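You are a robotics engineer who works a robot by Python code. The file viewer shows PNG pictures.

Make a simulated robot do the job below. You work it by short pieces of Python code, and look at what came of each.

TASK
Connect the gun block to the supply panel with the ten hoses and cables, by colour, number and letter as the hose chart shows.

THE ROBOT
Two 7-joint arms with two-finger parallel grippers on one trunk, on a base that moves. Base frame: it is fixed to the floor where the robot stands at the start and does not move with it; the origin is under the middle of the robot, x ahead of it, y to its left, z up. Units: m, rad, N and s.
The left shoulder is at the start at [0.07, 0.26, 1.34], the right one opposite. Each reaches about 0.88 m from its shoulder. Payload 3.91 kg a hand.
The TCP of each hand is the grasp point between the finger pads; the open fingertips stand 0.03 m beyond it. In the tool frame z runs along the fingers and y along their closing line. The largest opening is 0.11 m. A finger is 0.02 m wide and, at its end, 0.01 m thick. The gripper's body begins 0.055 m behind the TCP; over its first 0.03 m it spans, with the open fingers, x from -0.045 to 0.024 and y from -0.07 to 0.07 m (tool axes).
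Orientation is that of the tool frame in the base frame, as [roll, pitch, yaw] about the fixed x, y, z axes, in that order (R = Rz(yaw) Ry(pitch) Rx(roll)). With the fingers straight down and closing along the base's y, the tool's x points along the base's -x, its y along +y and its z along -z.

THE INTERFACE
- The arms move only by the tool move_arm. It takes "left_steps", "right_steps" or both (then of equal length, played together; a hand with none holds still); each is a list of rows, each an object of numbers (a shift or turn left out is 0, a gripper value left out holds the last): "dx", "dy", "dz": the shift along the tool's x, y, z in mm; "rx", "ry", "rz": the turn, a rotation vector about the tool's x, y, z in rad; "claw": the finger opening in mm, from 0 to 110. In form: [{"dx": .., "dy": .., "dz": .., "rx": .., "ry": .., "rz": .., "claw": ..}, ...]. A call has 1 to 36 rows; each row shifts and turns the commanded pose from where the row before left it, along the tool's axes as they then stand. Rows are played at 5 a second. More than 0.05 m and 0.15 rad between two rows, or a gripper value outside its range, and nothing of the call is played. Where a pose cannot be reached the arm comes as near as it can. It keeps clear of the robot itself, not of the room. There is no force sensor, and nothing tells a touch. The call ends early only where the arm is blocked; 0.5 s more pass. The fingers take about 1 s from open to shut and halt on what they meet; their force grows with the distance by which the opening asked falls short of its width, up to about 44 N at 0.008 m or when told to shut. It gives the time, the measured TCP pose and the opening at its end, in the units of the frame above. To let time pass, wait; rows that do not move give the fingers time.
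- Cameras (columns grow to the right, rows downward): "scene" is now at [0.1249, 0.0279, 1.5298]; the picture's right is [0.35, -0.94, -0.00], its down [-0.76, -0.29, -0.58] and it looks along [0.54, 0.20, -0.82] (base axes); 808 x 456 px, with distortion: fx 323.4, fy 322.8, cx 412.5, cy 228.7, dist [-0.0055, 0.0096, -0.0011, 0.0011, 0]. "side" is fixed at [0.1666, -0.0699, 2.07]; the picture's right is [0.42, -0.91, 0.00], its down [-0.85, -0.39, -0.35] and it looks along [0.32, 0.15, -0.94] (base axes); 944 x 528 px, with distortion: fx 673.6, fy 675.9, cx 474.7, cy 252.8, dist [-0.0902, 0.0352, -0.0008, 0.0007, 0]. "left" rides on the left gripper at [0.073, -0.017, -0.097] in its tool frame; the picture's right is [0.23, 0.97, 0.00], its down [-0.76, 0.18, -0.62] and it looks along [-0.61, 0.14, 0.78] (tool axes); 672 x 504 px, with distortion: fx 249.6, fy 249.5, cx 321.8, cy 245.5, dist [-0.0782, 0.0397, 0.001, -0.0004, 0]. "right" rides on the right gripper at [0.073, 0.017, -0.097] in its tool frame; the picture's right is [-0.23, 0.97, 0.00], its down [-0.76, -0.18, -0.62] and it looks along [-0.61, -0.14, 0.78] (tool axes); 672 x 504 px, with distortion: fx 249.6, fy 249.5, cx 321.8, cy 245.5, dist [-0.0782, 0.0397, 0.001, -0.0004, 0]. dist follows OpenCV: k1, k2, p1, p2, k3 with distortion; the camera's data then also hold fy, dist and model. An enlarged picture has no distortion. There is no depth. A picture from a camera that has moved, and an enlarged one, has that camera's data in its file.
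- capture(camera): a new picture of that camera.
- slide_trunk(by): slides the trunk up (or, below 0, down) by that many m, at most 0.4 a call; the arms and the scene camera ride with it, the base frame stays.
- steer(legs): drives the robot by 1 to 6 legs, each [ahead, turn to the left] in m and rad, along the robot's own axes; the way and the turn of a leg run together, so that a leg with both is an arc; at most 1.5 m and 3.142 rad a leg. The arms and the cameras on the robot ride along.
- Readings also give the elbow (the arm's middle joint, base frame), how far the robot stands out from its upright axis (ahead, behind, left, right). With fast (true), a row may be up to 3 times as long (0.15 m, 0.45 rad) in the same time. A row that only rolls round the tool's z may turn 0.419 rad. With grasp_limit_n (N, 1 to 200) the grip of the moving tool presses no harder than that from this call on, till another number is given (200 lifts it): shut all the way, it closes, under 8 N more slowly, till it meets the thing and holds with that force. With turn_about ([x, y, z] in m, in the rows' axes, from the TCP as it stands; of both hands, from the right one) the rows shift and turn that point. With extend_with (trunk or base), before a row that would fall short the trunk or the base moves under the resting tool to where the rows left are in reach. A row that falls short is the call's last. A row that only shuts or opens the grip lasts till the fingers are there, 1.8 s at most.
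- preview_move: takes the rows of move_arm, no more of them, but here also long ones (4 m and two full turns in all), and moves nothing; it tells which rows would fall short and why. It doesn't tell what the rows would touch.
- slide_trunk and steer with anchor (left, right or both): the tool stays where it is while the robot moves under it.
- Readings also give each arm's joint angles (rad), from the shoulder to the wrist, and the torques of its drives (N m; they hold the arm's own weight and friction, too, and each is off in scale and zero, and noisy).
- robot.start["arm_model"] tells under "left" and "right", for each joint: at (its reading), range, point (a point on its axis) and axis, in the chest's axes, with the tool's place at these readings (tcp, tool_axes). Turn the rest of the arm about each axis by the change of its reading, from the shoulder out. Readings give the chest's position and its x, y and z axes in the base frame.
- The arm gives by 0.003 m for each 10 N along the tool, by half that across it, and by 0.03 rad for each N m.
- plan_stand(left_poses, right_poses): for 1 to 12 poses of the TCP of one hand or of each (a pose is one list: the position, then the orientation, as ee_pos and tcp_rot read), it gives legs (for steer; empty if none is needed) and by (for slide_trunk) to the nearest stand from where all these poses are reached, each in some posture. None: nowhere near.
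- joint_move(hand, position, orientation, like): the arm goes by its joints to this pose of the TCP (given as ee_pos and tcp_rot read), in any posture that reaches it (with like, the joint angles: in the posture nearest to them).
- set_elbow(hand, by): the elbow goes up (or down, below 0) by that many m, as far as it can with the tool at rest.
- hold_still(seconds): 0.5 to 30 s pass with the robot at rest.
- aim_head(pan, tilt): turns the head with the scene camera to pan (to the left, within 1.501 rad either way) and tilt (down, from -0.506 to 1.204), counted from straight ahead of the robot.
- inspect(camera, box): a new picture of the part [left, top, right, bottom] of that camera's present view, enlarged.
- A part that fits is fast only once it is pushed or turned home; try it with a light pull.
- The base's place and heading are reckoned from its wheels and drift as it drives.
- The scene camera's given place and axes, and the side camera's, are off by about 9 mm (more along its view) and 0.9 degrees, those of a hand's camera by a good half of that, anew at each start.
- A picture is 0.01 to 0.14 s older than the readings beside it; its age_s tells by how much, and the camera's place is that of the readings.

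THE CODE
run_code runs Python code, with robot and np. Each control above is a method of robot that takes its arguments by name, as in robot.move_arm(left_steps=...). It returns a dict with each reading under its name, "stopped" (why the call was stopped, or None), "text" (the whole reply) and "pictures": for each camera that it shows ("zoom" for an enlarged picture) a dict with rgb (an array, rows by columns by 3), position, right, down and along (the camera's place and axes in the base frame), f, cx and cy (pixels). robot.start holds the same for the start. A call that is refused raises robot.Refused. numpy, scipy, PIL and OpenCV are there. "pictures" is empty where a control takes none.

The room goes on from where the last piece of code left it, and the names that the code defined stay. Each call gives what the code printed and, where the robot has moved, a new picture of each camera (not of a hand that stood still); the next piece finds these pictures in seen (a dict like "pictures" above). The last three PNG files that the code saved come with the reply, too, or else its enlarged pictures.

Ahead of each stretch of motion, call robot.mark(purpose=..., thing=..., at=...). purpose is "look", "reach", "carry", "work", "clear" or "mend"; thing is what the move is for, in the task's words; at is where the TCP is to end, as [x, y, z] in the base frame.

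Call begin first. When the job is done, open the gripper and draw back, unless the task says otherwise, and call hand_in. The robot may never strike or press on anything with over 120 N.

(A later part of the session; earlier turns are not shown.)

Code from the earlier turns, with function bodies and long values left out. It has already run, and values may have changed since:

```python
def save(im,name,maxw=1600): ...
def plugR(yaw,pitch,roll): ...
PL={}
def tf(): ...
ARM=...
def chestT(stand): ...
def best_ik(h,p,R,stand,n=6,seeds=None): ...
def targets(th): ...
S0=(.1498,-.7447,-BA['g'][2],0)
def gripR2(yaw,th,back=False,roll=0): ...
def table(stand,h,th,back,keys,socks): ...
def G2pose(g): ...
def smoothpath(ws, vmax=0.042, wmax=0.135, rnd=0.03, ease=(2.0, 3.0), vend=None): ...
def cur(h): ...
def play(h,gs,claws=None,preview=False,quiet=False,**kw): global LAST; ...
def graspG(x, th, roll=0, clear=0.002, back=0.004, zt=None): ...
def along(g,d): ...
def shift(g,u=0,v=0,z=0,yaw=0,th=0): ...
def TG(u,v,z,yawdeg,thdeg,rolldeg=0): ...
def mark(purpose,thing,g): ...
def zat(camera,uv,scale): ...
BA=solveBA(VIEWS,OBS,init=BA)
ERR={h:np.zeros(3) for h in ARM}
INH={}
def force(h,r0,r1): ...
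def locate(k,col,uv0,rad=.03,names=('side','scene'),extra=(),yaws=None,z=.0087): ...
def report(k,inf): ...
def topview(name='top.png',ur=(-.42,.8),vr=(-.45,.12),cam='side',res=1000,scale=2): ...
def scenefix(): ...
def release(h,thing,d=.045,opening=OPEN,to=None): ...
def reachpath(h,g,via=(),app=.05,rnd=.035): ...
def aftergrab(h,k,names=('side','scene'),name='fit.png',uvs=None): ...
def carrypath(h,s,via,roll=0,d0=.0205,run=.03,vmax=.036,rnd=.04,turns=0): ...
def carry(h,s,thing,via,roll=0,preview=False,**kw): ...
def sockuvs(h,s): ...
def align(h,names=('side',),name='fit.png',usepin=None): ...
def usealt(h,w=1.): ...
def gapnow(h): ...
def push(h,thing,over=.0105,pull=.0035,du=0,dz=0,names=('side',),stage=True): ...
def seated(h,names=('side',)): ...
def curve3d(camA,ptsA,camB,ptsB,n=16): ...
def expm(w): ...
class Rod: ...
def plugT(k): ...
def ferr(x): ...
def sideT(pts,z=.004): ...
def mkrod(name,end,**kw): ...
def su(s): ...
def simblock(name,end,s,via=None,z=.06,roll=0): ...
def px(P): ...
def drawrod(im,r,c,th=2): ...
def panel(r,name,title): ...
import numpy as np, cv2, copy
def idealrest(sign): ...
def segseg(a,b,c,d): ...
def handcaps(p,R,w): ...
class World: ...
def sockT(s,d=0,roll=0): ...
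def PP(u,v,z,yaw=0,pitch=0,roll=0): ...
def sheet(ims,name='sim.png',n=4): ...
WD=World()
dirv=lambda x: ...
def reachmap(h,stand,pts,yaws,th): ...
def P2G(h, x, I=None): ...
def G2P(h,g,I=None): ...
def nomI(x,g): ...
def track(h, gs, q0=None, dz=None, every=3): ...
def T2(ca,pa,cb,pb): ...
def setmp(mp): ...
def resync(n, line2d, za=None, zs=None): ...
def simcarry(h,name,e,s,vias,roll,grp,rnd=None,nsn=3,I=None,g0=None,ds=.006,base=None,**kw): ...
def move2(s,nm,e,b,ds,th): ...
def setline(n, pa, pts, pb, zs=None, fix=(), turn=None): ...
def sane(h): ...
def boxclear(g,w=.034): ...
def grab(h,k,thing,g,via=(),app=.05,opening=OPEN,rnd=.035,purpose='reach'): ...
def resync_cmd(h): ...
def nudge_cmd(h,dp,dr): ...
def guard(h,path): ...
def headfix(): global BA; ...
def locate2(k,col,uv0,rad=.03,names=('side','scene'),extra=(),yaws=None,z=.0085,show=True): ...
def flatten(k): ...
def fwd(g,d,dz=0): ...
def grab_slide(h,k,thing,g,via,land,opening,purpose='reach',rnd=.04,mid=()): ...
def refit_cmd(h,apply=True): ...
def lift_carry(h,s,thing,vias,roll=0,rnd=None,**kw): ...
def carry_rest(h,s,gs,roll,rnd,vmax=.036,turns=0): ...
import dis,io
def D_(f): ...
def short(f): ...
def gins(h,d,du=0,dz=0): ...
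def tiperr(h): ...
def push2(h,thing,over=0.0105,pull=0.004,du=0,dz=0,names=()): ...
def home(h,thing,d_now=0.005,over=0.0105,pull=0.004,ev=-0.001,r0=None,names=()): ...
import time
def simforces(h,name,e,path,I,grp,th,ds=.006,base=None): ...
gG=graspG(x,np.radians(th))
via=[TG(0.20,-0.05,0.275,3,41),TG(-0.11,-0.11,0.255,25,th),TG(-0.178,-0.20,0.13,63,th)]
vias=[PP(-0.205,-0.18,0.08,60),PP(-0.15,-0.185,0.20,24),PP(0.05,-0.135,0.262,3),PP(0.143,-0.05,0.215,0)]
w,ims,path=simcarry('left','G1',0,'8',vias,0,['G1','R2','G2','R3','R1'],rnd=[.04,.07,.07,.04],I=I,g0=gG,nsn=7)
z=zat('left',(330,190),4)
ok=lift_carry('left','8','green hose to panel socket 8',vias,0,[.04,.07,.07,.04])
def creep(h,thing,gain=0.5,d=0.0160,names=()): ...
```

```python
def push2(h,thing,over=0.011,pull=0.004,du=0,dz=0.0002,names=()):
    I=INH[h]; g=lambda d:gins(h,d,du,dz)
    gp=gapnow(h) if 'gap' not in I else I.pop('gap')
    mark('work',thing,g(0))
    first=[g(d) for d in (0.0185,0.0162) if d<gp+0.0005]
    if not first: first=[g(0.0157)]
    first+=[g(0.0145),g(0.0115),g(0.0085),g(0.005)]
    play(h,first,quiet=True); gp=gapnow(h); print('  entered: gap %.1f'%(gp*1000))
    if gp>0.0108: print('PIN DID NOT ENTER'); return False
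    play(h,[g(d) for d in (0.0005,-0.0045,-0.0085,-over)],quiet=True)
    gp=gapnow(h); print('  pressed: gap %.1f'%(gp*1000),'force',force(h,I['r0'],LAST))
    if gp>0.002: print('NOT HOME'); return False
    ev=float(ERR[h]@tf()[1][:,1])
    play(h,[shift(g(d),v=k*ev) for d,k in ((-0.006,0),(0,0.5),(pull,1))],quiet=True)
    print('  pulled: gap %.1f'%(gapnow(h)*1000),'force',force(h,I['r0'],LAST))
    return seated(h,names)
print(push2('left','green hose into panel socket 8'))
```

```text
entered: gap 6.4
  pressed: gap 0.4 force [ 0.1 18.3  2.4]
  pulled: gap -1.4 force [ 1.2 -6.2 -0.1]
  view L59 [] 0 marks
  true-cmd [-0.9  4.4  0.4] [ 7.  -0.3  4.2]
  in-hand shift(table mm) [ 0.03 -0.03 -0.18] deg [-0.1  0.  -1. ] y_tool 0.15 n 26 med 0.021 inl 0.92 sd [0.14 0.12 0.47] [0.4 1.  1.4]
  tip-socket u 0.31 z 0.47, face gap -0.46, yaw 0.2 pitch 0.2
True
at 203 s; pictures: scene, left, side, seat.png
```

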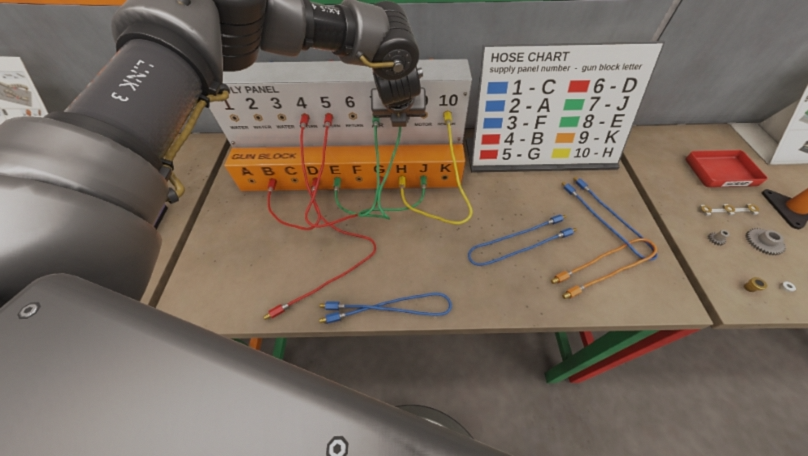

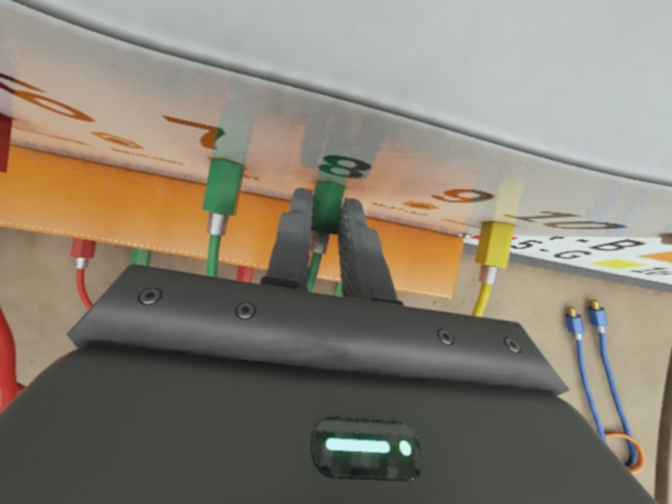

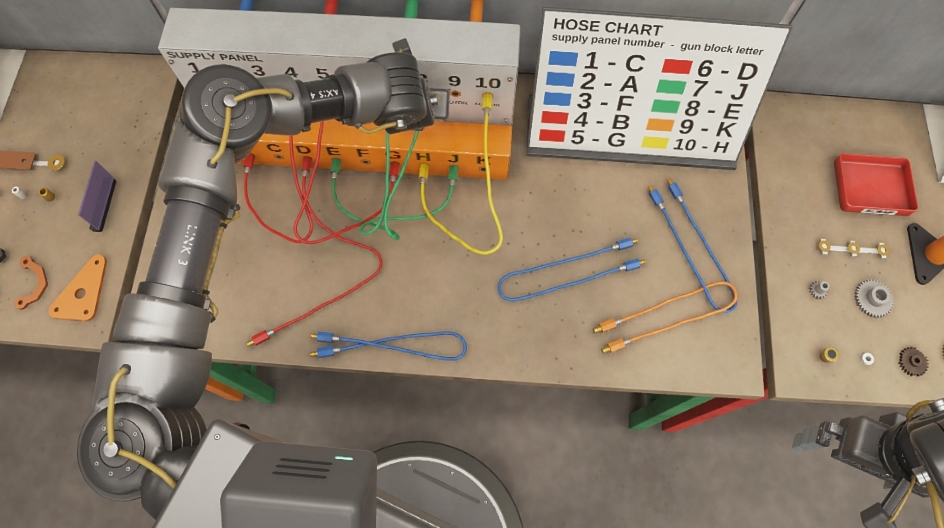

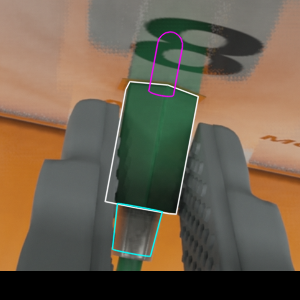

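```python
WD.merge(w.only(['G1','R2','G2','R3','R1']))
locate2('B1a','blue',(-0.0075,-0.345),0.010,show=False)
ia=locate2('B1a','blue',(-0.0075,-0.345),0.010,show=False)
ib=locate2('B1b','blue',(-0.008,-0.372),0.010,show=False)
save(np.hstack(ia+ib),'loc.png')
topview(ur=(-0.2,0.3),vr=(-0.43,-0.2),res=3000,scale=3)
```

```text
scores [1.59, 1.62]
  B1a [  -7.6 -345.1    6.6] [87.6 -0.   1.3] n 302 med 0.031 inl 0.98 sd [0.04 0.07 0.17]
  scores [1.59, 1.62]
  B1a [  -7.6 -345.1    6.6] [87.6  0.   1.2] n 299 med 0.031 inl 0.99 sd [0.04 0.07 0.17]
  scores [1.63, 1.62]
  B1b [  -3.3 -372.2    7.5] [106.1   5.3   1.5] n 337 med 0.039 inl 0.95 sd [0.04 0.07 0.18]
at 203 s; pictures: loc.png, top.png
```

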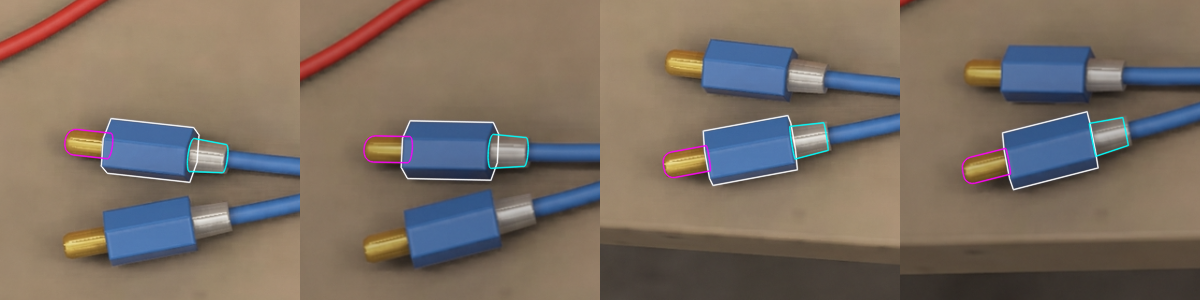

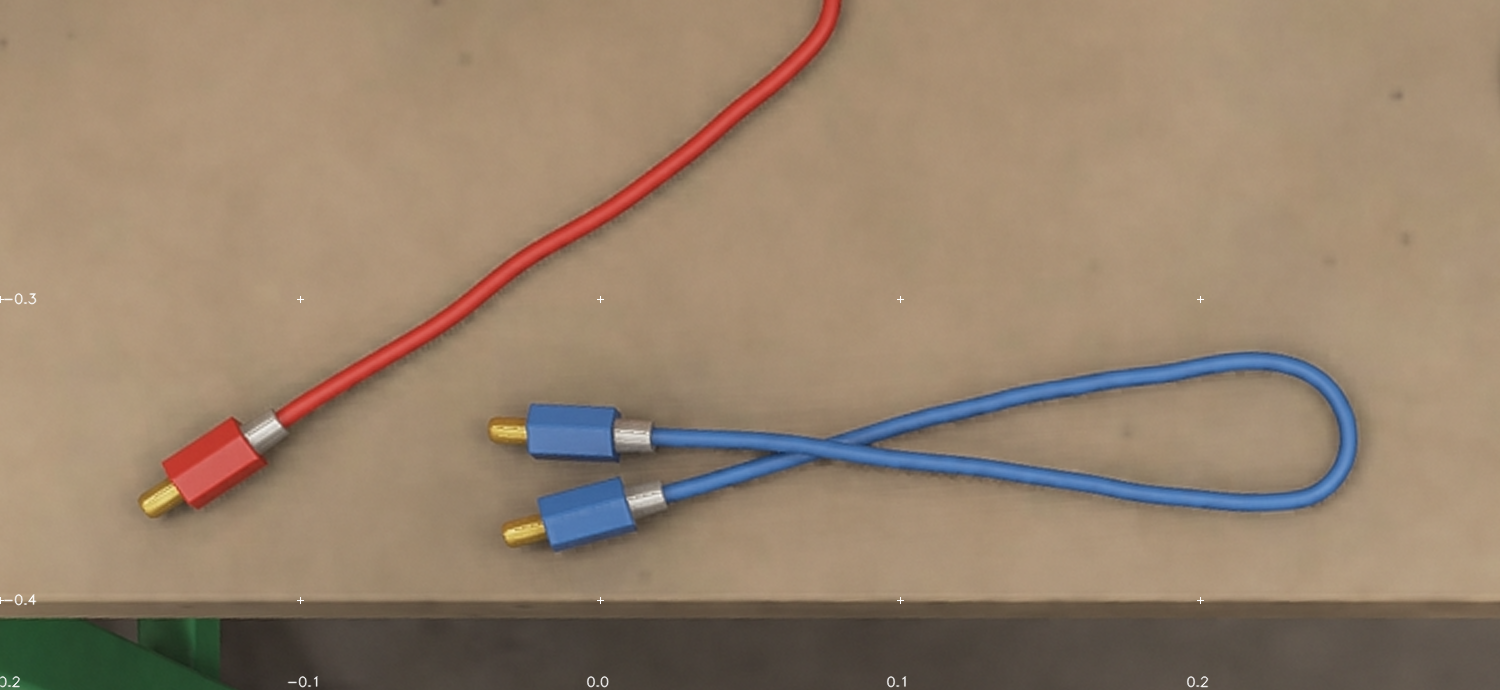

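```python
flatten('B1a'); PL['B1a']['x'][2]=BA['g'][8]+.0083; PL['B1b']['x'][2]=BA['g'][8]+.0092
print(plugT('B1a'),plugT('B1b'))
setline('B1',plugT('B1a'),[(0.04,-0.3465,.007),(0.075,-0.3495,.0095),(0.12,-0.356,.005),(0.18,-0.365),(0.225,-0.368),(0.245,-0.360),(0.25,-0.343),(0.24,-0.326),(0.22,-0.320),(0.17,-0.327),(0.12,-0.337),(0.075,-0.3495),(0.04,-0.36)],plugT('B1b'))
x=PL['B1a']['x']
for th in (24,28,32,36):
    gG=graspG(x,np.radians(th))
    via=[TG(0.12,-0.10,0.285,15,th+4),TG(0.04,-0.30,0.20,70,th)]
    p=smoothpath([along(cur('left'),-.045)]+via+[along(gG,-.04),gG],rnd=.06,ease=(1.5,4.5))
    q=track('left',[cur('left')]+p,every=2); print(th,len(p),track.ok,q.round(2))
    play('left',p,preview=True)
```

```text
[-0.00758074 -0.34505699  0.0083      1.52928348  0.          0.        ] [-0.00327582 -0.37219766  0.0092      1.85098118  0.          0.        ]
  margins 3:0.47 5:0.20 5:0.10 5:0.12 5:0.16 5:0.22 3:0.19 3:0.15 3:0.13 3:0.15
24 17 True [ 1.46  0.24 -2.42  2.07 -1.19 -0.27  2.15]
17 rows; every row is in reach
  margins 3:0.47 5:0.20 5:0.10 5:0.12 5:0.16 5:0.21 3:0.16 3:0.12 3:0.11 3:0.12
28 17 True [ 1.46  0.18 -2.44  2.03 -1.21 -0.2   2.17]
17 rows; every row is in reach
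  margins 3:0.47 5:0.20 5:0.10 5:0.12 5:0.15 3:0.18 3:0.14 3:0.10 3:0.08 3:0.10
32 17 True [ 1.46  0.12 -2.47  1.98 -1.23 -0.13  2.19]
17 rows; every row is in reach
  margins 3:0.47 5:0.19 5:0.11 5:0.11 5:0.15 3:0.15 3:0.11 3:0.08 3:0.06 3:0.07
36 17 True [ 1.45  0.06 -2.49  1.93 -1.25 -0.06  2.2 ]
17 rows; every row is in reach
at 203 s; pictures: scene, side
```

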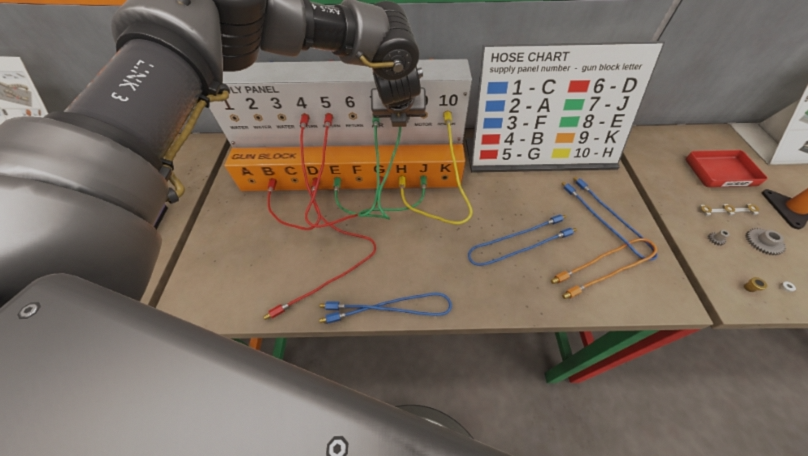

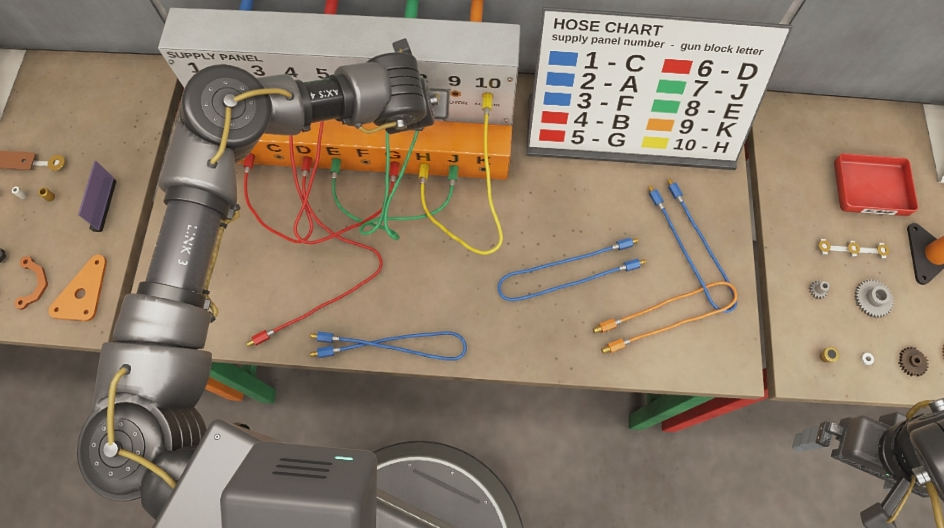

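```python
th=33
gG=graspG(x,np.radians(th)); I=nomI(x,gG)
grp=['B1','R3','R1','R2']
cands={
 'a':[PP(-0.01,-0.335,0.08,85),PP(-0.10,-0.27,0.20,55),PP(-0.24,-0.16,0.16,10),PP(-0.261,-0.075,0.055,0)],
 'b':[PP(-0.005,-0.335,0.08,85),PP(-0.04,-0.25,0.36,60),PP(-0.22,-0.15,0.36,10),PP(-0.261,-0.085,0.08,0)],
 'c':[PP(-0.005,-0.335,0.08,85),PP(0.0,-0.27,0.52,60),PP(-0.26,-0.17,0.54,10),PP(-0.275,-0.10,0.2,0),PP(-0.261,-0.075,0.055,0)],
}
allims=[]; res={}
for k,v in cands.items():
    w_,ims,path=simcarry('left','B1',0,'A',v,0,grp,I=I,g0=gG,nsn=3); res[k]=(w_,path); allims+=ims
sheet(allims)
```

```text
B1 fixed | [-165 -391    7] [-172  -14    4]
  R3 fixed | [-152 -353    8] [118  -1   1]
  R1 fixed | fixed
  R2 fixed | fixed
  rows 21 max contact 0.56
  B1 fixed | [ -83 -345    9] [-120   -4    1]
  R3 fixed | [-145 -357    9] [128   4   0]
  R1 fixed | fixed
  R2 fixed | fixed
  rows 29 max contact 0.50
  B1 fixed | [-143 -128    8] [-63   0   0]
  R3 fixed | [-146 -363    8] [128   0   0]
  R1 fixed | fixed
  R2 fixed | fixed
  rows 40 max contact 0.50
at 203 s; pictures: sim.png
```

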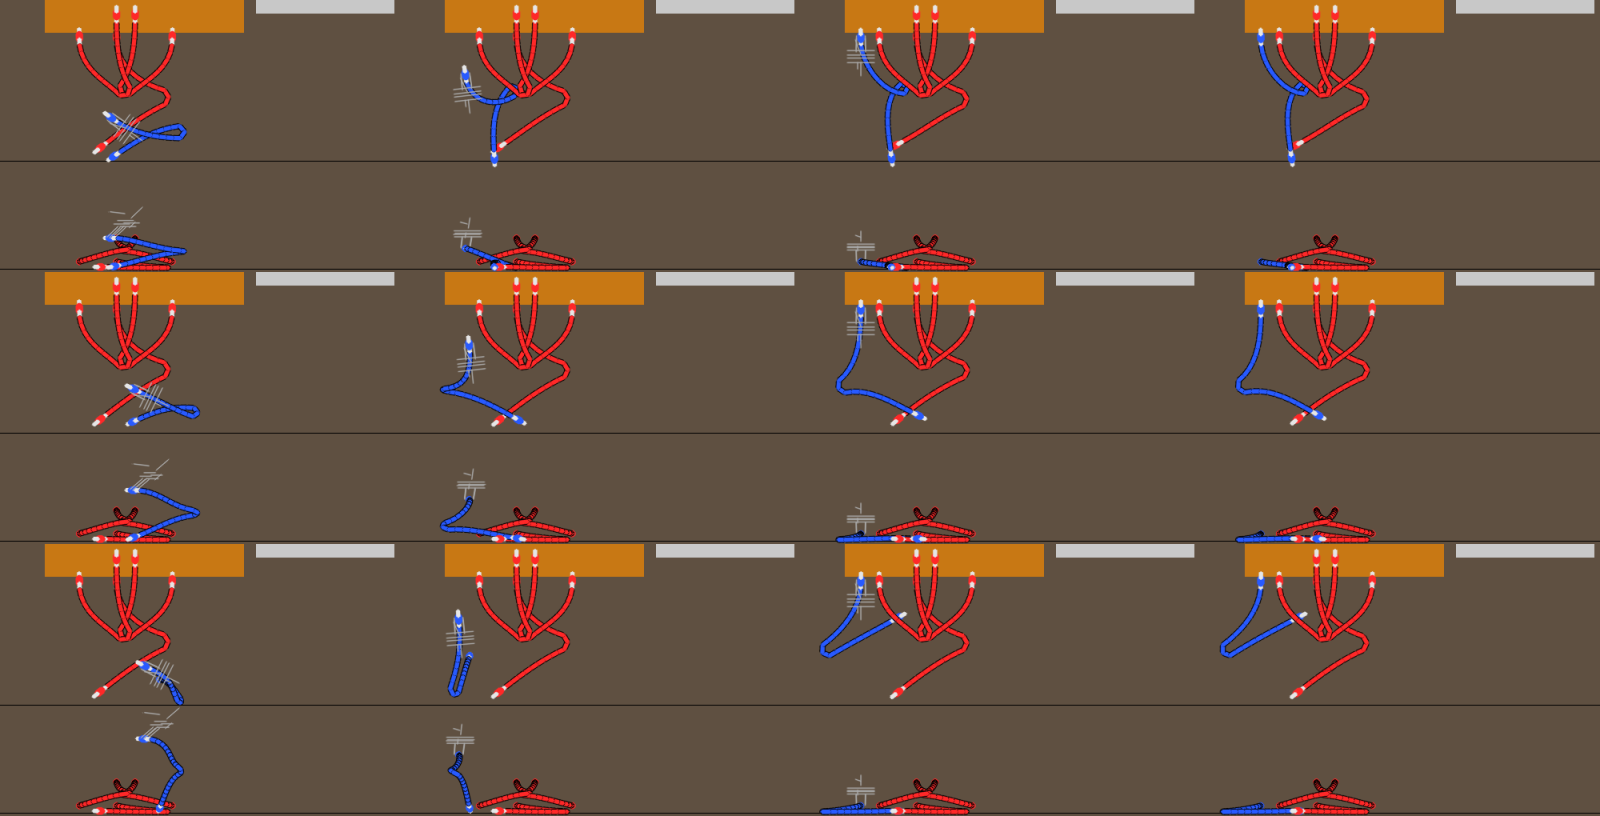

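```python
print(short(reachmap)); print(short(track)); print(S0); print(short(chestT)); print(short(best_ik))
pts=[(-0.33,-0.15),(-0.33,-0.28),(-0.22,-0.2),(-0.22,-0.3),(-0.1,-0.3),(0.0,-0.3),(0.1,-0.3)]
reachmap('left',S0,pts,[-140,-120,-100,-80,-60,-30,0,30,60,90,120],38)
```

```text
print h #'yaw   ' #' ' .join #<code object <genexpr> at 0x7fb4dab40d30, file "code37", line 3> MAKE_FUNCTION: yaws GET_ITER: call0 call1 call3 ; 
 pts GET_ITER: <L1> FOR_ITER:to L8 UNPACK_SEQUENCE: =>u, v 
 list0 =>o list0 =>seed 
 yaws GET_ITER: <L2> FOR_ITER:to L7 =>y 
 gripR BA #'g' [] #2 [] np .radians y call1 op+ np .radians th call1 call2 =>R best_ik h T2W u, v #0.009 list3 call1 R #None #None BUILD_SLICE: #2 tup2 [] #0.027 op* op- R, stand #4 seed #('n', 'seeds') callkw6 =>b 
 b ifnotto L3 b #1 [] list1 JUMP_FORWARD:to L4 <L3> list0 <L4> =>ldseed, o .append b POP_JUMP_IF_NOT_NONE:to L5 #'  -- ' JUMP_FORWARD:to L6 <L5> #'%5.2f' b #0 [] op% <L6> call1 ; JUMP_BACKWARD:to L2 
 <L7> END_FOR: ; 
 print #'%5.2f %5.2f' u, v tup2 op% #' ' .join o call1 call2 ; JUMP_BACKWARD:to L1 
 <L8> END_FOR: ; RETURN_CONST:None
q0 POP_JUMP_IF_NOT_NONE:to L1 np .array LAST h #'_joint angles' op+ [] call1 JUMP_FORWARD:to L2 <L1> q0 <L2> =>q np .array LAST #'chest position' [] float call2 =>pc Rot .from_matrix np .array LAST #'chest axes' [] call1 .T call1 .as_matrix call0 =>Rc 
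 dz ifnotto L3 pc #2 [] dz op+= []= 
 <L3> list0 =>out 
 list gs #None #None every BUILD_SLICE: [] call1 gs #-1 [] list1 op+ GET_ITER: <L4> FOR_ITER:to L7 =>g 
 G2pose w2b g call1 call1 UNPACK_SEQUENCE: =>p, R ik h, p pc op- Rc op@ Rc .T R op@ q #24 #0.08 #('iters', 'center') callkw6 UNPACK_SEQUENCE: =>q, e =>P limmargin h, q call2 =>ldm, out .append #'%s%d:%.2f' e #0.002 cmpbool(>) ifnotto L5 #'!' JUMP_FORWARD:to L6 <L5> #'' <L6> m .argmin call0 #1 op+ m .min call0 tup3 op% call1 ; JUMP_BACKWARD:to L4 
 <L7> END_FOR: ; 
 print #'  margins' #' ' .join out call1 call2 ; any #<code object <genexpr> at 0x7fb4dab41b30, file "<string>", line 17> MAKE_FUNCTION: out GET_ITER: call0 call1 UNARY_NOT: track STORE_ATTR:ok q RET
(0.1498, -0.7447, np.float64(-0.36753856894486564), 0)
T2W stand #0 [] stand #1 [] #0 list3 call1 =>p #1.3403 stand #3 [] op+ p #2 []= p Rot .from_rotvec #0 #0 BA #'g' [] #2 [] stand #2 [] op+ list3 call1 .as_matrix call0 tup2 RET
chestT stand call1 UNPACK_SEQUENCE: =>pc, Rc p, pc op- Rc op@ =>ldpl, Rc .T R op@ =>Rl ARM h [] #'rng' [] =>r #None =>best 
 pl, Rl #None #None BUILD_SLICE: #2 tup2 [] #0.19 op* op- =>w 
 np .linalg .norm w np .array #0.07 h #'left' cmpbool(==) ifnotto L1 #0.26 JUMP_FORWARD:to L2 <L1> #-0.26 <L2> #0 list3 call1 op- call1 #0.692 cmpbool(>) ifnotto L3 RETURN_CONST:None 
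 <L3> range n call1 GET_ITER: <L4> FOR_ITER:to L13 =>i 
 seeds POP_JUMP_IF_NONE:to L5 i len seeds call1 cmpbool(<) ifnotto L5 seeds, i [] JUMP_FORWARD:to L6 <L5> r #None #None BUILD_SLICE: #0 tup2 [] r #None #None BUILD_SLICE: #1 tup2 [] r #None #None BUILD_SLICE: #0 tup2 [] op- #0.2 #0.6 rng_ .random #7 call1 op* op+ op* op+ <L6> =>q0 
 ik h, pl Rl, q0 #55 #0.15 #('iters', 'center') callkw6 UNPACK_SEQUENCE: =>q =>e =>P 
 e #0.001 cmpbool(>) ifnotto L7 JUMP_BACKWARD:to L4 
 <L7> P #3 [] =>el h #'left' cmpbool(==) ifnotto L8 #1 JUMP_FORWARD:to L9 <L8> #-1 <L9> =>sgn 
 el #2 [] pc #2 [] op+ #1.0 cmpbool(<) ifnotto L10 el #0 [] #0.25 cmpbool(>) ifnotto L10 JUMP_BACKWARD:to L4 
 <L10> sgn el #1 [] op* #0.2 cmpbool(<) ifnotto L11 el #0 [] #0.28 cmpbool(<) ifnotto L11 JUMP_BACKWARD:to L4 
 <L11> limmargin h, q call2 .min call0 =>m 
 best POP_JUMP_IF_NONE:to L12 m best #0 [] cmpbool(>) ifto L12 JUMP_BACKWARD:to L4 <L12> m q el tup3 =>best JUMP_BACKWARD:to L4 
 <L13> END_FOR: ; 
 best RET
left yaw     -140  -120  -100   -80   -60   -30     0    30    60    90   120
-0.33 -0.15   --    --   0.35  0.25  0.06  1.05  0.83  0.76  0.55  0.24  0.11
-0.33 -0.28  0.28  0.34  0.14  0.20  0.64  0.79  0.59  0.47  0.50  0.13  0.42
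-0.22 -0.20   --   0.26  0.09  0.52  0.86  0.67  0.52  0.51  0.16  0.17  0.32
-0.22 -0.30  0.22  0.14  0.19  0.52  0.66  0.48  0.35  0.30  0.25  0.09  0.22
-0.10 -0.30  0.07  0.04  0.34  0.56  0.47  0.31  0.23  0.26   --   0.05  0.15
 0.00 -0.30  0.08  0.25  0.50  0.46  0.36  0.25  0.25  0.07   --    --    -- 
 0.10 -0.30  0.03  0.45  0.57  0.45  0.37  0.31  0.26   --    --   0.12  0.16
at 203 s; pictures: none, as the robot has not moved
```

```python
import contextlib
def quietly(f,*a,**k):
    with contextlib.redirect_stdout(io.StringIO()): return f(*a,**k)
def endstr(w,n,e):
    p=w.plug(n,e); return '(%4.0f %4.0f %3.0f) yaw %4.0f pit %3.0f'%(p[0]*1000,p[1]*1000,p[2]*1000,np.degrees(p[3]),np.degrees(p[4]))
t=time.time(); allims=[]; res={}
for (u,v,yw) in [(-0.30,-0.24,10),(-0.24,-0.24,10),(-0.24,-0.29,10),(-0.30,-0.29,30),(-0.24,-0.24,45),(-0.19,-0.28,30),(-0.33,-0.20,30),(-0.28,-0.24,-20)]:
    vv=[PP(-0.005,-0.335,0.08,85),PP(-0.02,-0.28,0.53,65),PP(u,v,0.54,yw),PP(-0.265,-0.12,0.2,0),PP(-0.261,-0.075,0.055,0)]
    w_,ims,path=quietly(simcarry,'left','B1',0,'A',vv,0,['B1','R1'],I=I,g0=gG,nsn=1); res[(u,v,yw)]=(w_,path); allims.append(ims[-1])
    print(u,v,yw,endstr(w_,'B1',1),len(path),'%.0f'%(time.time()-t))
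sheet(allims)
```

```text
-0.3 -0.24 10 (-355  -90   8) yaw   70 pit   0 41 10
-0.24 -0.24 10 (-123 -229   8) yaw  -93 pit   0 40 19
-0.24 -0.29 10 (-132 -297   8) yaw -112 pit   0 40 29
-0.3 -0.29 30 (-129 -197   8) yaw  -84 pit   0 41 38
-0.24 -0.24 45 (-123 -213   8) yaw  -88 pit   0 39 48
-0.19 -0.28 30 (-127 -291   8) yaw -110 pit   0 38 57
-0.33 -0.2 30 (-321  -39   8) yaw   42 pit   0 42 67
-0.28 -0.24 -20 (-375 -168   8) yaw   96 pit   0 44 77
at 203 s; pictures: sim.png
```

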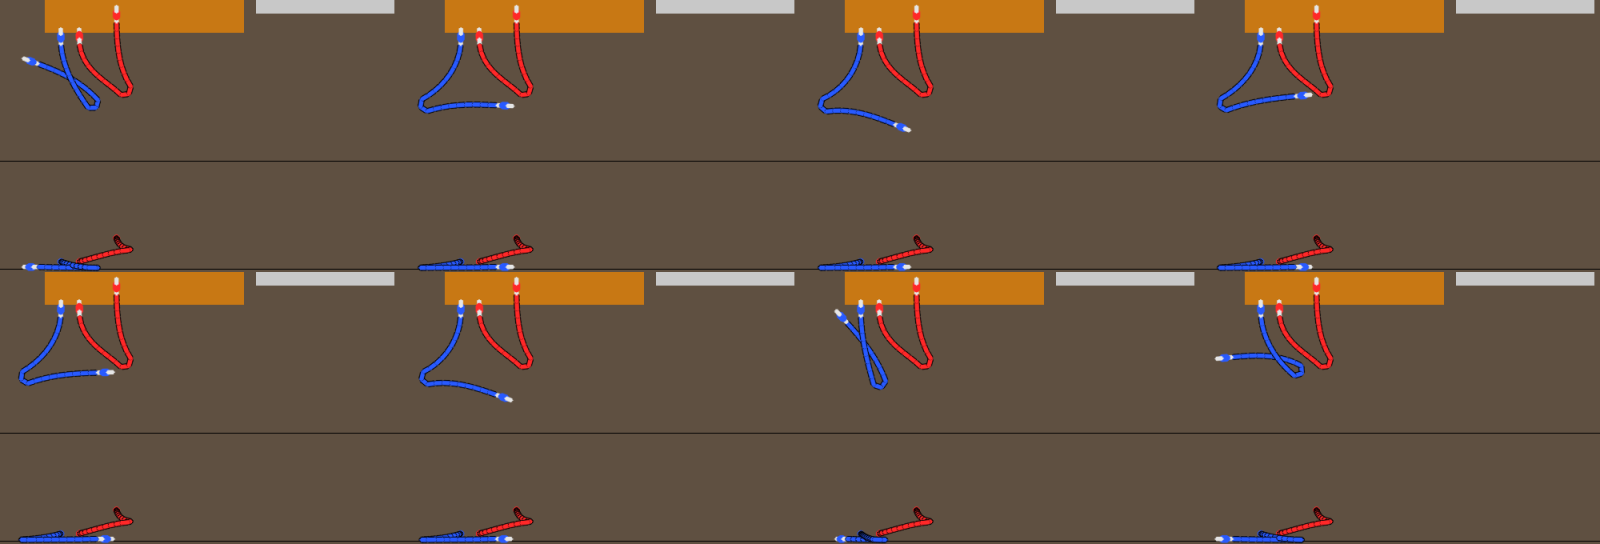

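```python
via=[TG(0.12,-0.10,0.285,15,th+4),TG(0.03,-0.31,0.19,72,th)]
land=fwd(gG,.022,.001)
p=smoothpath([along(cur('left'),-.045)]+via+[along(gG,-.04),gG],rnd=.06,ease=(1.5,4.5))
q0=track('left',[cur('left')]+p,every=2)
allims=[]
for (u,v,yw) in [(-0.26,-0.25,38),(-0.27,-0.22,38),(-0.24,-0.21,30),(-0.28,-0.26,45)]:
    vv=[PP(-0.005,-0.335,0.08,85),PP(-0.03,-0.26,0.52,62),PP(u,v,0.535,yw),PP(-0.265,-0.12,0.2,4),PP(-0.261,-0.075,0.055,0)]
    w_,ims,path=quietly(simcarry,'left','B1',0,'A',vv,0,['B1','R1','R3'],I=I,g0=gG,nsn=3); res[(u,v,yw)]=(w_,path); allims+=ims
    print(u,v,yw,endstr(w_,'B1',1),endstr(w_,'R3',1),len(path))
    track('left',path,q0=q0,every=2)
sheet(allims)
```

```text
margins 3:0.47 5:0.20 5:0.10 5:0.12 5:0.15 3:0.17 3:0.13 3:0.09 3:0.08 3:0.09
-0.26 -0.25 38 (-122 -192   8) yaw  -82 pit   0 (-146 -363   8) yaw  128 pit   0 39
  margins 3:0.10 3:0.13 3:0.17 4:0.11 4:0.06 4:0.07 4:0.14 5:0.11 !1:0.03 !1:0.03 !1:0.03 !1:0.03 !1:0.03 !1:0.03 5:0.03 4:0.43 4:0.58 4:0.76 4:0.95 5:0.92 5:0.92
-0.27 -0.22 38 (-138 -136   8) yaw  -65 pit   0 (-146 -363   8) yaw  128 pit   0 39
  margins 3:0.10 3:0.13 3:0.17 4:0.11 4:0.06 4:0.07 4:0.14 5:0.11 !1:0.03 !1:0.03 !1:0.03 !1:0.03 !1:0.03 !1:0.03 5:0.03 4:0.44 4:0.58 4:0.76 5:0.93 5:0.90 5:0.90
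-0.24 -0.21 30 (-123 -183   8) yaw  -79 pit   0 (-146 -363   8) yaw  128 pit   0 38
  margins 3:0.10 3:0.13 3:0.17 4:0.11 4:0.06 4:0.07 4:0.14 5:0.10 !1:0.03 !1:0.03 !1:0.03 !1:0.03 !1:0.03 !3:0.03 5:0.07 3:0.17 3:0.15 3:0.19 3:0.30 3:0.40
-0.28 -0.26 45 (-135 -146   8) yaw  -68 pit   0 (-146 -363   8) yaw  128 pit   0 40
  margins 3:0.10 3:0.13 3:0.17 4:0.11 4:0.06 4:0.06 4:0.13 5:0.11 !1:0.03 !1:0.03 !1:0.03 !1:0.03 !1:0.03 !1:0.03 5:0.03 5:0.36 4:0.51 4:0.67 4:0.87 5:0.85 5:0.84
at 203 s; pictures: sim.png
```

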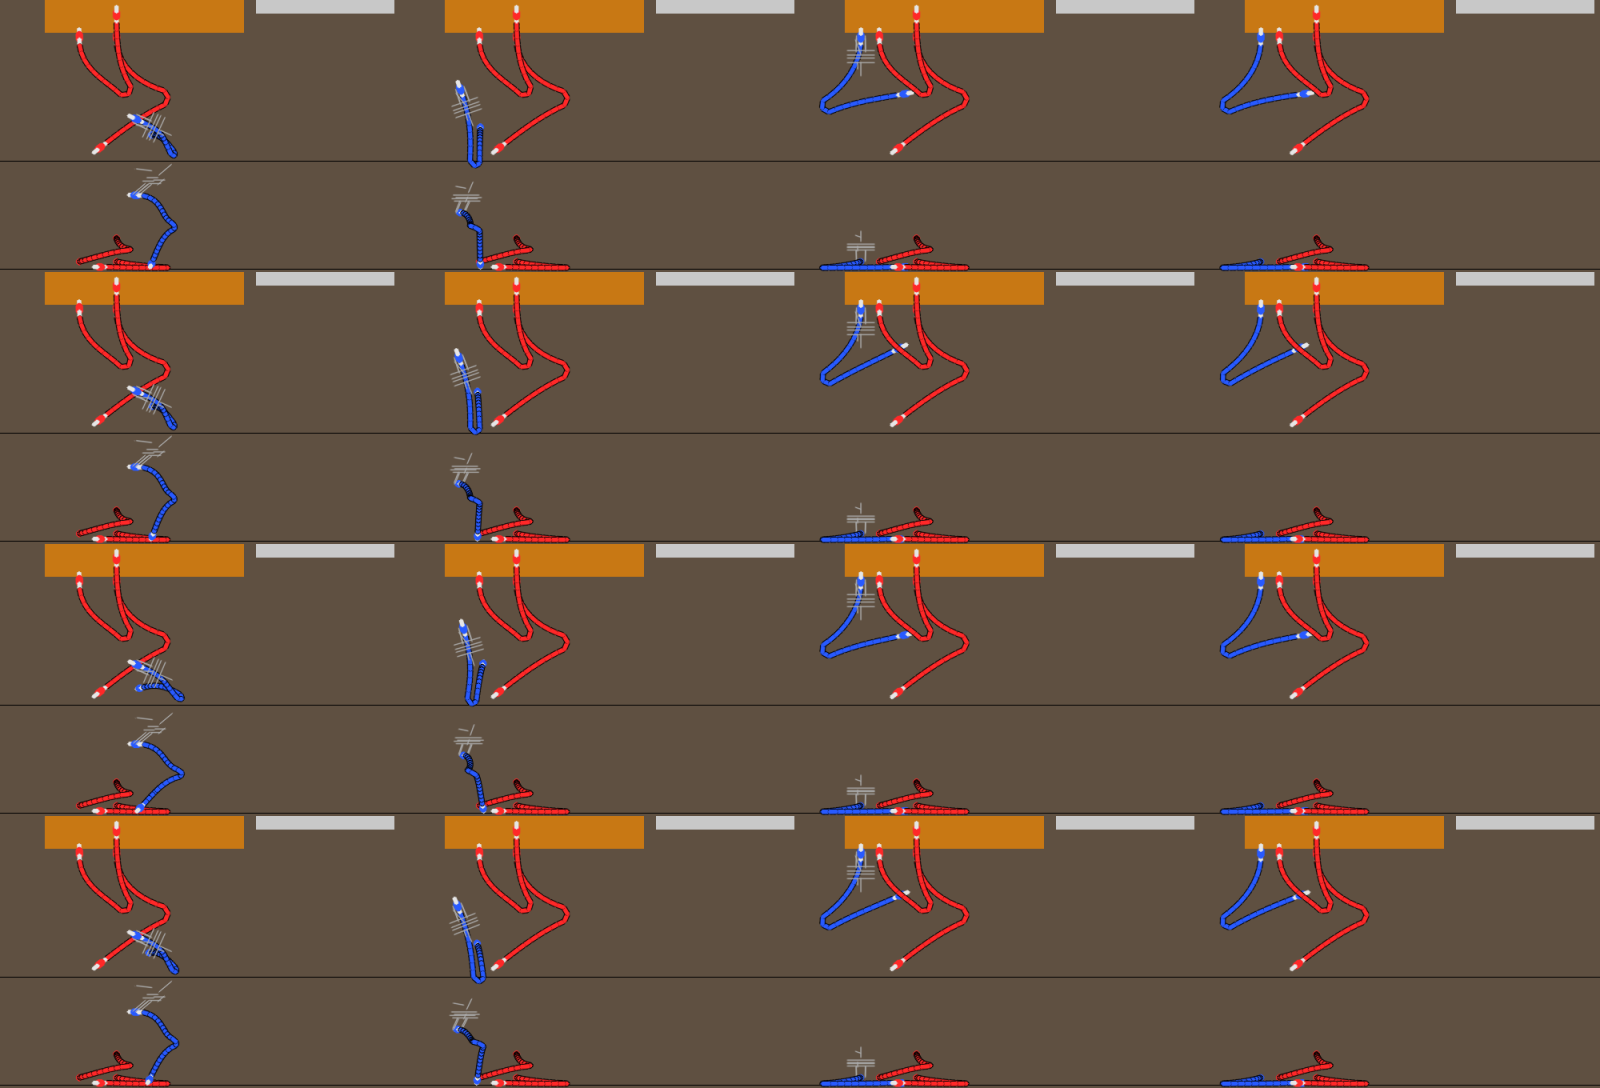

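```python
print(ARM['left']['rng'].round(2))
def trk(h,path,q0=None,dz=None):
    """quiet track: returns (worst margin or -1, joint, q_end)"""
    b=io.StringIO()
    with contextlib.redirect_stdout(b): q=track(h,path,q0=q0,dz=dz,every=1)
    it=b.getvalue().split()[1:]
    bad=sum(s.startswith('!') for s in it); m=min(it,key=lambda s:float(s.split(':')[1]))
    return bad,m,q
def cpath(vv,g0,I,sock,roll=0,h='left',rnd=None):
    gi=P2G(h,sockT(sock,0.02,np.radians(roll)),I)
    return smoothpath([g0]+[P2G(h,v,I) for v in vv]+[shift(gi,v=-.03),gi],rnd=list(rnd or [.05]*len(vv))+[.016],ease=(2.5,4),vmax=.036)
for yw in (0,20,38):
  for pit in (-25,0,25):
    out=[]
    for ro in (-25,0,25):
      for v in (-0.25,-0.18):
        vv=[PP(-0.005,-0.335,0.08,85),PP(-0.03,-0.26,0.52,55,pit,0),PP(-0.25,v,0.53,yw,pit,ro),PP(-0.265,-0.12,0.2,4),PP(-0.261,-0.075,0.055,0)]
        bad,m,q=trk('left',cpath(vv,gG,I,'A'),q0); out.append('%d/%s'%(bad,m))
    print(yw,pit,out)
```

```text
[[-1.15  2.97]
 [-0.4   2.57]
 [-2.57  2.57]
 [ 0.03  2.51]
 [-1.47  1.47]
 [-2.01  2.01]
 [-3.    3.  ]]
0 -25 ['14/4:0.03', '13/4:0.03', '13/4:0.03', '14/4:0.03', '15/4:0.03', '14/4:0.03']
0 0 ['12/4:0.03', '12/4:0.03', '11/4:0.03', '11/4:0.03', '12/4:0.03', '13/4:0.03']
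0 25 ['7/!1:0.03', '6/!1:0.03', '12/!1:0.03', '11/4:0.03', '12/4:0.03', '10/!1:0.03']
20 -25 ['12/4:0.03', '12/4:0.03', '14/4:0.03', '14/4:0.03', '13/3:0.03', '13/3:0.03']
20 0 ['11/4:0.03', '11/4:0.03', '11/4:0.03', '11/4:0.03', '12/4:0.03', '11/4:0.03']
20 25 ['12/!1:0.03', '11/!1:0.03', '11/!1:0.03', '10/!3:0.03', '11/3:0.03', '12/!3:0.03']
38 -25 ['12/4:0.03', '12/4:0.03', '14/4:0.03', '14/4:0.03', '13/3:0.03', '13/3:0.03']
38 0 ['11/4:0.03', '11/4:0.03', '11/4:0.03', '12/4:0.03', '12/4:0.03', '11/4:0.03']
38 25 ['11/!1:0.03', '10/!3:0.03', '10/4:0.03', '11/!3:0.03', '12/!3:0.03', '11/3:0.03']
at 203 s; pictures: none, as the robot has not moved
```

```python
def prev(h,gs):
    b=io.StringIO()
    with contextlib.redirect_stdout(b): r=play(h,gs,preview=True)
    return r['text']
for z in (0.53,0.48,0.43):
  for pit in (0,25):
    vv=[PP(-0.005,-0.335,0.08,85),PP(-0.03,-0.26,z,55,pit,0),PP(-0.25,-0.22,z,25,pit,0),PP(-0.265,-0.12,0.2,4),PP(-0.261,-0.075,0.055,0)]
    path=cpath(vv,gG,I,'A')
    o=[trk('left',path,q0,dz=dz)[:2] for dz in (0,0.085)]
    print(z,pit,o,prev('left',p[::2]+[gG]+path)[:330])
```

```text
0.53 0 [(11, '4:0.03'), (10, '4:0.03')] left hand would fall short: row 21, 22, 23, 24, 25, 26, 27, 28, 29, 30, 31, 32, 33, 34 (row 21: joint 1, 5 at its end (1 is at the shoulder); short by 0.033 m and 0.07 rad; another posture of the arm reaches the last pose; with extend_with the robot looks for a place from which the rows are in reach)
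0.53 25 [(10, '!1:0.03'), (11, '4:0.03')] left hand would fall short: row 20, 21, 22, 23, 24, 25, 26, 27, 28, 29, 30, 31, 32, 33, 34, 35, 36 (row 20: joint 1, 3, 4 at its end (1 is at the shoulder); short by 0.012 m and 0.035 rad; another posture of the arm reaches the last pose; with extend_with the robot looks for a place from which the rows are in reach)
0.48 0 [(8, '4:0.03'), (10, '4:0.03')] left hand would fall short: row 22, 23, 24, 25, 26, 27, 28, 29, 30, 31, 32, 33, 34, 35, 36 (row 22: joint 1, 5 at its end (1 is at the shoulder); short by 0.035 m and 0.07 rad; another posture of the arm reaches the last pose; with extend_with the robot looks for a place from which the rows are in reach)
0.48 25 [(10, '!3:0.03'), (10, '4:0.03')] left hand would fall short: row 20, 21, 22, 23, 24, 25, 26, 27, 28, 29, 30, 31, 32, 33, 34, 35, 36 (row 20: joint 3, 4 at its end (1 is at the shoulder); short by 0.012 m and 0.035 rad; another posture of the arm reaches the last pose; with extend_with the robot looks for a place from which the rows are in reach)
0.43 0 [(10, '4:0.03'), (10, '4:0.03')] left hand would fall short: row 21, 22, 23, 24, 25, 26, 27, 28, 29, 30, 31, 32, 33, 34, 35, 36 (row 21: joint 3, 4 at its end (1 is at the shoulder); short by 0.029 m and 0.07 rad; another posture of the arm reaches the last pose; with extend_with the robot looks for a place from which the rows are in reach)
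0.43 25 [(9, '4:0.03'), (8, '4:0.03')] left hand would fall short: row 19, 20, 21, 22, 23, 24, 25, 26, 27, 28, 29, 30, 31, 32, 33, 34, 35, 36 (row 19: joint 3, 4 at its end (1 is at the shoulder); short by 0.024 m and 0.052 rad; another posture of the arm reaches the last pose; with extend_with the robot looks for a place from which the rows are in reach)
at 203 s; pictures: scene, side
```

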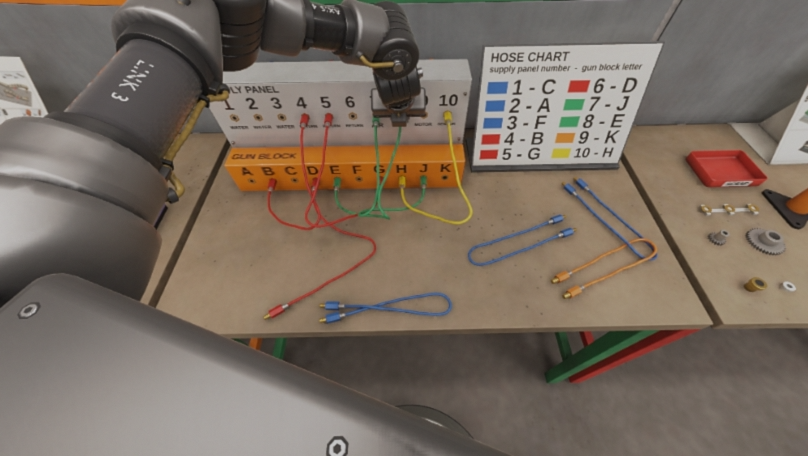

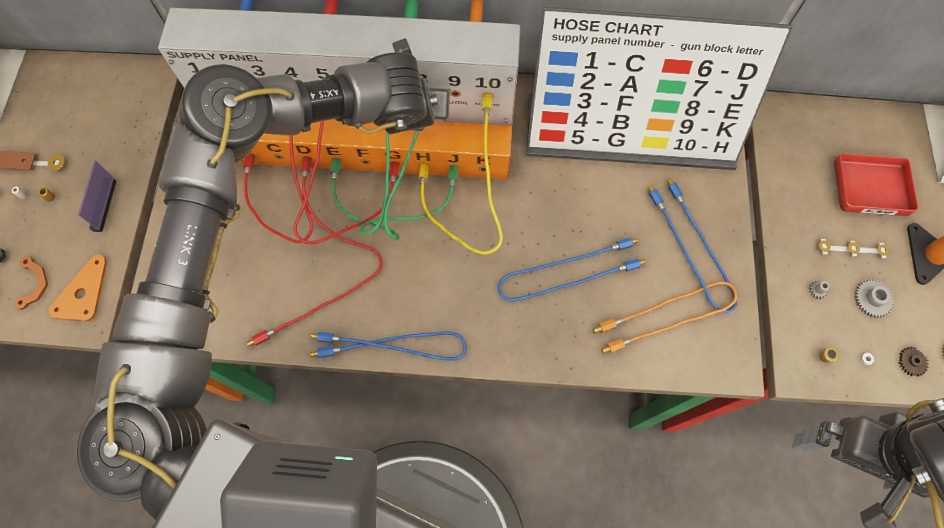

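```python
print(short(targets)); print(short(table))
def poseG(h,u,v,z,yaw,th,roll=0,pitch=0):
    I_=dict(c=np.array([0,0,.029]),R=gripR2(0,np.radians(th)).T@plugR(0,0,0))
    return P2G(h,PP(u,v,z,yaw,pitch,roll),I_)
def marg(h,stand,g,n=5):
    p,R=G2pose(g); b=best_ik(h,p,R,stand,n=n)
    return -1 if b is None else b[0]
su_={s:(i-4.5)*.058 for i,s in enumerate('ABCDEFGHJK')}; su_.update({str(i+1):(i-4.5)*.058 for i in range(10)})
T_left={'A':(su_['A'],-.004,.042,0,38,0),'Ar':(su_['A'],-.004,.042,0,38,-22),'C':(su_['C'],-.004,.042,0,38,0),'1':(su_['1'],.066,.19,0,42,0),'2':(su_['2'],.066,.19,0,42,0),'3':(su_['3'],.066,.19,0,42,0),'6':(su_['6'],.066,.19,0,42,0),'F':(su_['F'],-.004,.042,0,38,0),
 'B1a':(-.008,-.345,.008,88,36,0),'hiL':(-.25,-.24,.53,20,38,0),'hiM':(-.03,-.27,.53,50,38,0),'e-80':(-.12,-.22,.008,-80,42,0),'e+80':(-.28,-.22,.008,80,42,0)}
T_right={'B3a':(.608,-.02,.008,28,38,0),'Oa':(.51,-.288,.008,115,38,0),'R3b':(-.127,-.355,.008,123,42,0),'B1a':(-.008,-.345,.008,88,36,0),'F':(su_['F'],-.004,.042,0,38,0),'K':(su_['K'],-.004,.042,0,38,22),'9':(su_['9'],.066,.19,0,42,0),'6':(su_['6'],.066,.19,0,42,0),'3':(su_['3'],.066,.19,0,45,0),'hiR':(.55,-.15,.56,30,38,0),'hiF':(.05,-.25,.53,0,38,0)}
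for h,TT in (('left',T_left),('right',T_right)):
    print(h,'           ',' '.join('%5s'%k for k in TT))
    for hd in (-5,3,10,17):
        for dz in (0,-.08,-.16):
            st=(S0[0],S0[1],np.radians(hd),dz)
            print('hd %3d dz %5.2f '%(hd,dz),' '.join(('%5.2f'%m if (m:=marg(h,st,poseG(h,*v)))>=0 else '   --') for v in TT.values()))
```

```text
BUILD_MAP: =>T_ 
 PL .items call0 GET_ITER: <L1> FOR_ITER:to L2 UNPACK_SEQUENCE: =>k, v 
 gripR v #'x' [] #3 [] th call2 =>ldR, v #'x' [] #None #3 BINARY_SLICE: R #None #None BUILD_SLICE: #2 tup2 [] #0.02 op* op- R tup2 T_, k []= JUMP_BACKWARD:to L1 
 <L2> END_FOR: ; 
 #('A', 'C', 'E', 'G', 'K', '1', '3', '5', '7', '10') GET_ITER: <L3> FOR_ITER:to L4 =>s 
 gripR BA #'g' [] #2 [] th call2 =>R sockpos BA #'g' [] s call2 tf call0 #1 [] #None #None BUILD_SLICE: #1 tup2 [] #0.016 op* op- R #None #None BUILD_SLICE: #2 tup2 [] #0.02 op* op- R tup2 T_, s []= JUMP_BACKWARD:to L3 
 <L4> END_FOR: ; 
 T_ RET
list0 =>o 
 keys GET_ITER: <L1> FOR_ITER:to L4 =>k 
 gripR2 PL k [] #'x' [] #3 [] th, back call3 =>R best_ik h PL k [] #'x' [] #None #3 BINARY_SLICE: R #None #None BUILD_SLICE: #2 tup2 [] #0.022 op* op- R, stand #5 #('n',) callkw5 =>ldb, o .append k CONVERT_VALUE:str FORMAT_SIMPLE: #':' b POP_JUMP_IF_NOT_NONE:to L2 #'--' JUMP_FORWARD:to L3 <L2> #'%.2f' b #0 [] op% <L3> CONVERT_VALUE:str FORMAT_SIMPLE: BUILD_STRING: call1 ; JUMP_BACKWARD:to L1 
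 <L4> END_FOR: ; 
 socks GET_ITER: <L5> FOR_ITER:to L8 =>s 
 gripR2 BA #'g' [] #2 [] th, back call3 =>R best_ik h sockpos BA #'g' [] s call2 tf call0 #1 [] #None #None BUILD_SLICE: #1 tup2 [] #0.016 op* op- R #None #None BUILD_SLICE: #2 tup2 [] #0.022 op* op- R, stand #5 #('n',) callkw5 =>ldb, o .append s CONVERT_VALUE:str FORMAT_SIMPLE: #':' b POP_JUMP_IF_NOT_NONE:to L6 #'--' JUMP_FORWARD:to L7 <L6> #'%.2f' b #0 [] op% <L7> CONVERT_VALUE:str FORMAT_SIMPLE: BUILD_STRING: call1 ; JUMP_BACKWARD:to L5 
 <L8> END_FOR: ; 
 print h round np .degrees th call1 call1 back ifnotto L9 #'back' JUMP_FORWARD:to L10 <L9> #'fwd' <L10> #' ' .join o call1 call4 ; RETURN_CONST:None
left                 A    Ar     C     1     2     3     6     F   B1a   hiL   hiM  e-80  e+80
hd  -5 dz  0.00   0.95  0.97  0.89  0.78  0.66  0.58  0.54  0.74    --  0.17  0.15  0.36  0.16
hd  -5 dz -0.08   0.74  0.54  0.71  0.56  0.58  0.63  0.44  0.60  0.16  0.08  0.03  0.71  0.03
hd  -5 dz -0.16   0.43  0.71  0.22  0.52  0.40  0.36  0.30  0.36  0.22    --    --  0.62    --
hd   3 dz  0.00   0.83  0.71  0.86  0.75  0.73  0.68  0.45  0.54    --  0.14    --  0.50  0.18
hd   3 dz -0.08   0.82  0.71  0.68  0.60  0.66  0.61  0.47  0.56    --  0.10    --  0.59  0.08
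hd   3 dz -0.16   0.59  0.83  0.61  0.58  0.60  0.39  0.31  0.45    --  0.03    --  0.52    --
hd  10 dz  0.00   0.66  0.42  0.62  0.43  0.55  0.55  0.22  0.32    --    --    --  0.53  0.24
hd  10 dz -0.08   0.80  0.67  0.65  0.53  0.57  0.55  0.23  0.38    --  0.18    --  0.63    --
hd  10 dz -0.16   0.67  0.83  0.57  0.33  0.49  0.53  0.21    --    --  0.13    --  0.58  0.07
hd  17 dz  0.00   0.23    --  0.37    --    --  0.18    --    --    --  0.26    --  0.54  0.31
hd  17 dz -0.08   0.54  0.35  0.49  0.17  0.29  0.28    --  0.16    --  0.24    --  0.58  0.11
hd  17 dz -0.16   0.56  0.57  0.52  0.25  0.30  0.20    --    --    --  0.20    --  0.55  0.13
right               B3a    Oa   R3b   B1a     F     K     9     6     3   hiR   hiF
hd  -5 dz  0.00   0.25  0.13    --  0.34    --  0.60  0.23    --    --  0.40    --
hd  -5 dz -0.08   0.69  0.05    --  0.37    --  0.67  0.24    --    --  0.07    --
hd  -5 dz -0.16   0.74  0.07    --  0.36    --  0.63  0.21    --    --    --    --
hd   3 dz  0.00   0.65  0.03    --  0.51    --  0.83  0.50    --    --  0.37    --
hd   3 dz -0.08   0.72  0.03    --  0.52  0.09  0.82  0.46    --    --  0.18    --
hd   3 dz -0.16   0.48  0.04  0.16  0.50  0.08  0.67  0.34    --    --  0.03    --
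hd  10 dz  0.00   0.85  0.06  0.23  0.48  0.23  1.02  0.61  0.21    --  0.41    --
hd  10 dz -0.08   0.68  0.08  0.30    --  0.28  0.82  0.28  0.23    --  0.22    --
hd  10 dz -0.16   0.69  0.21  0.33  0.43  0.29  0.69  0.29  0.20    --  0.03    --
hd  17 dz  0.00   0.97  0.06  0.41  0.50  0.45  1.02  0.39  0.44    --  0.39    --
hd  17 dz -0.08   0.63  0.13    --  0.53  0.48  0.81  0.38  0.38    --  0.23  0.15
hd  17 dz -0.16   0.73  0.16  0.49  0.39  0.15  0.59  0.32  0.38    --  0.03    --
at 203 s; pictures: none, as the robot has not moved
```

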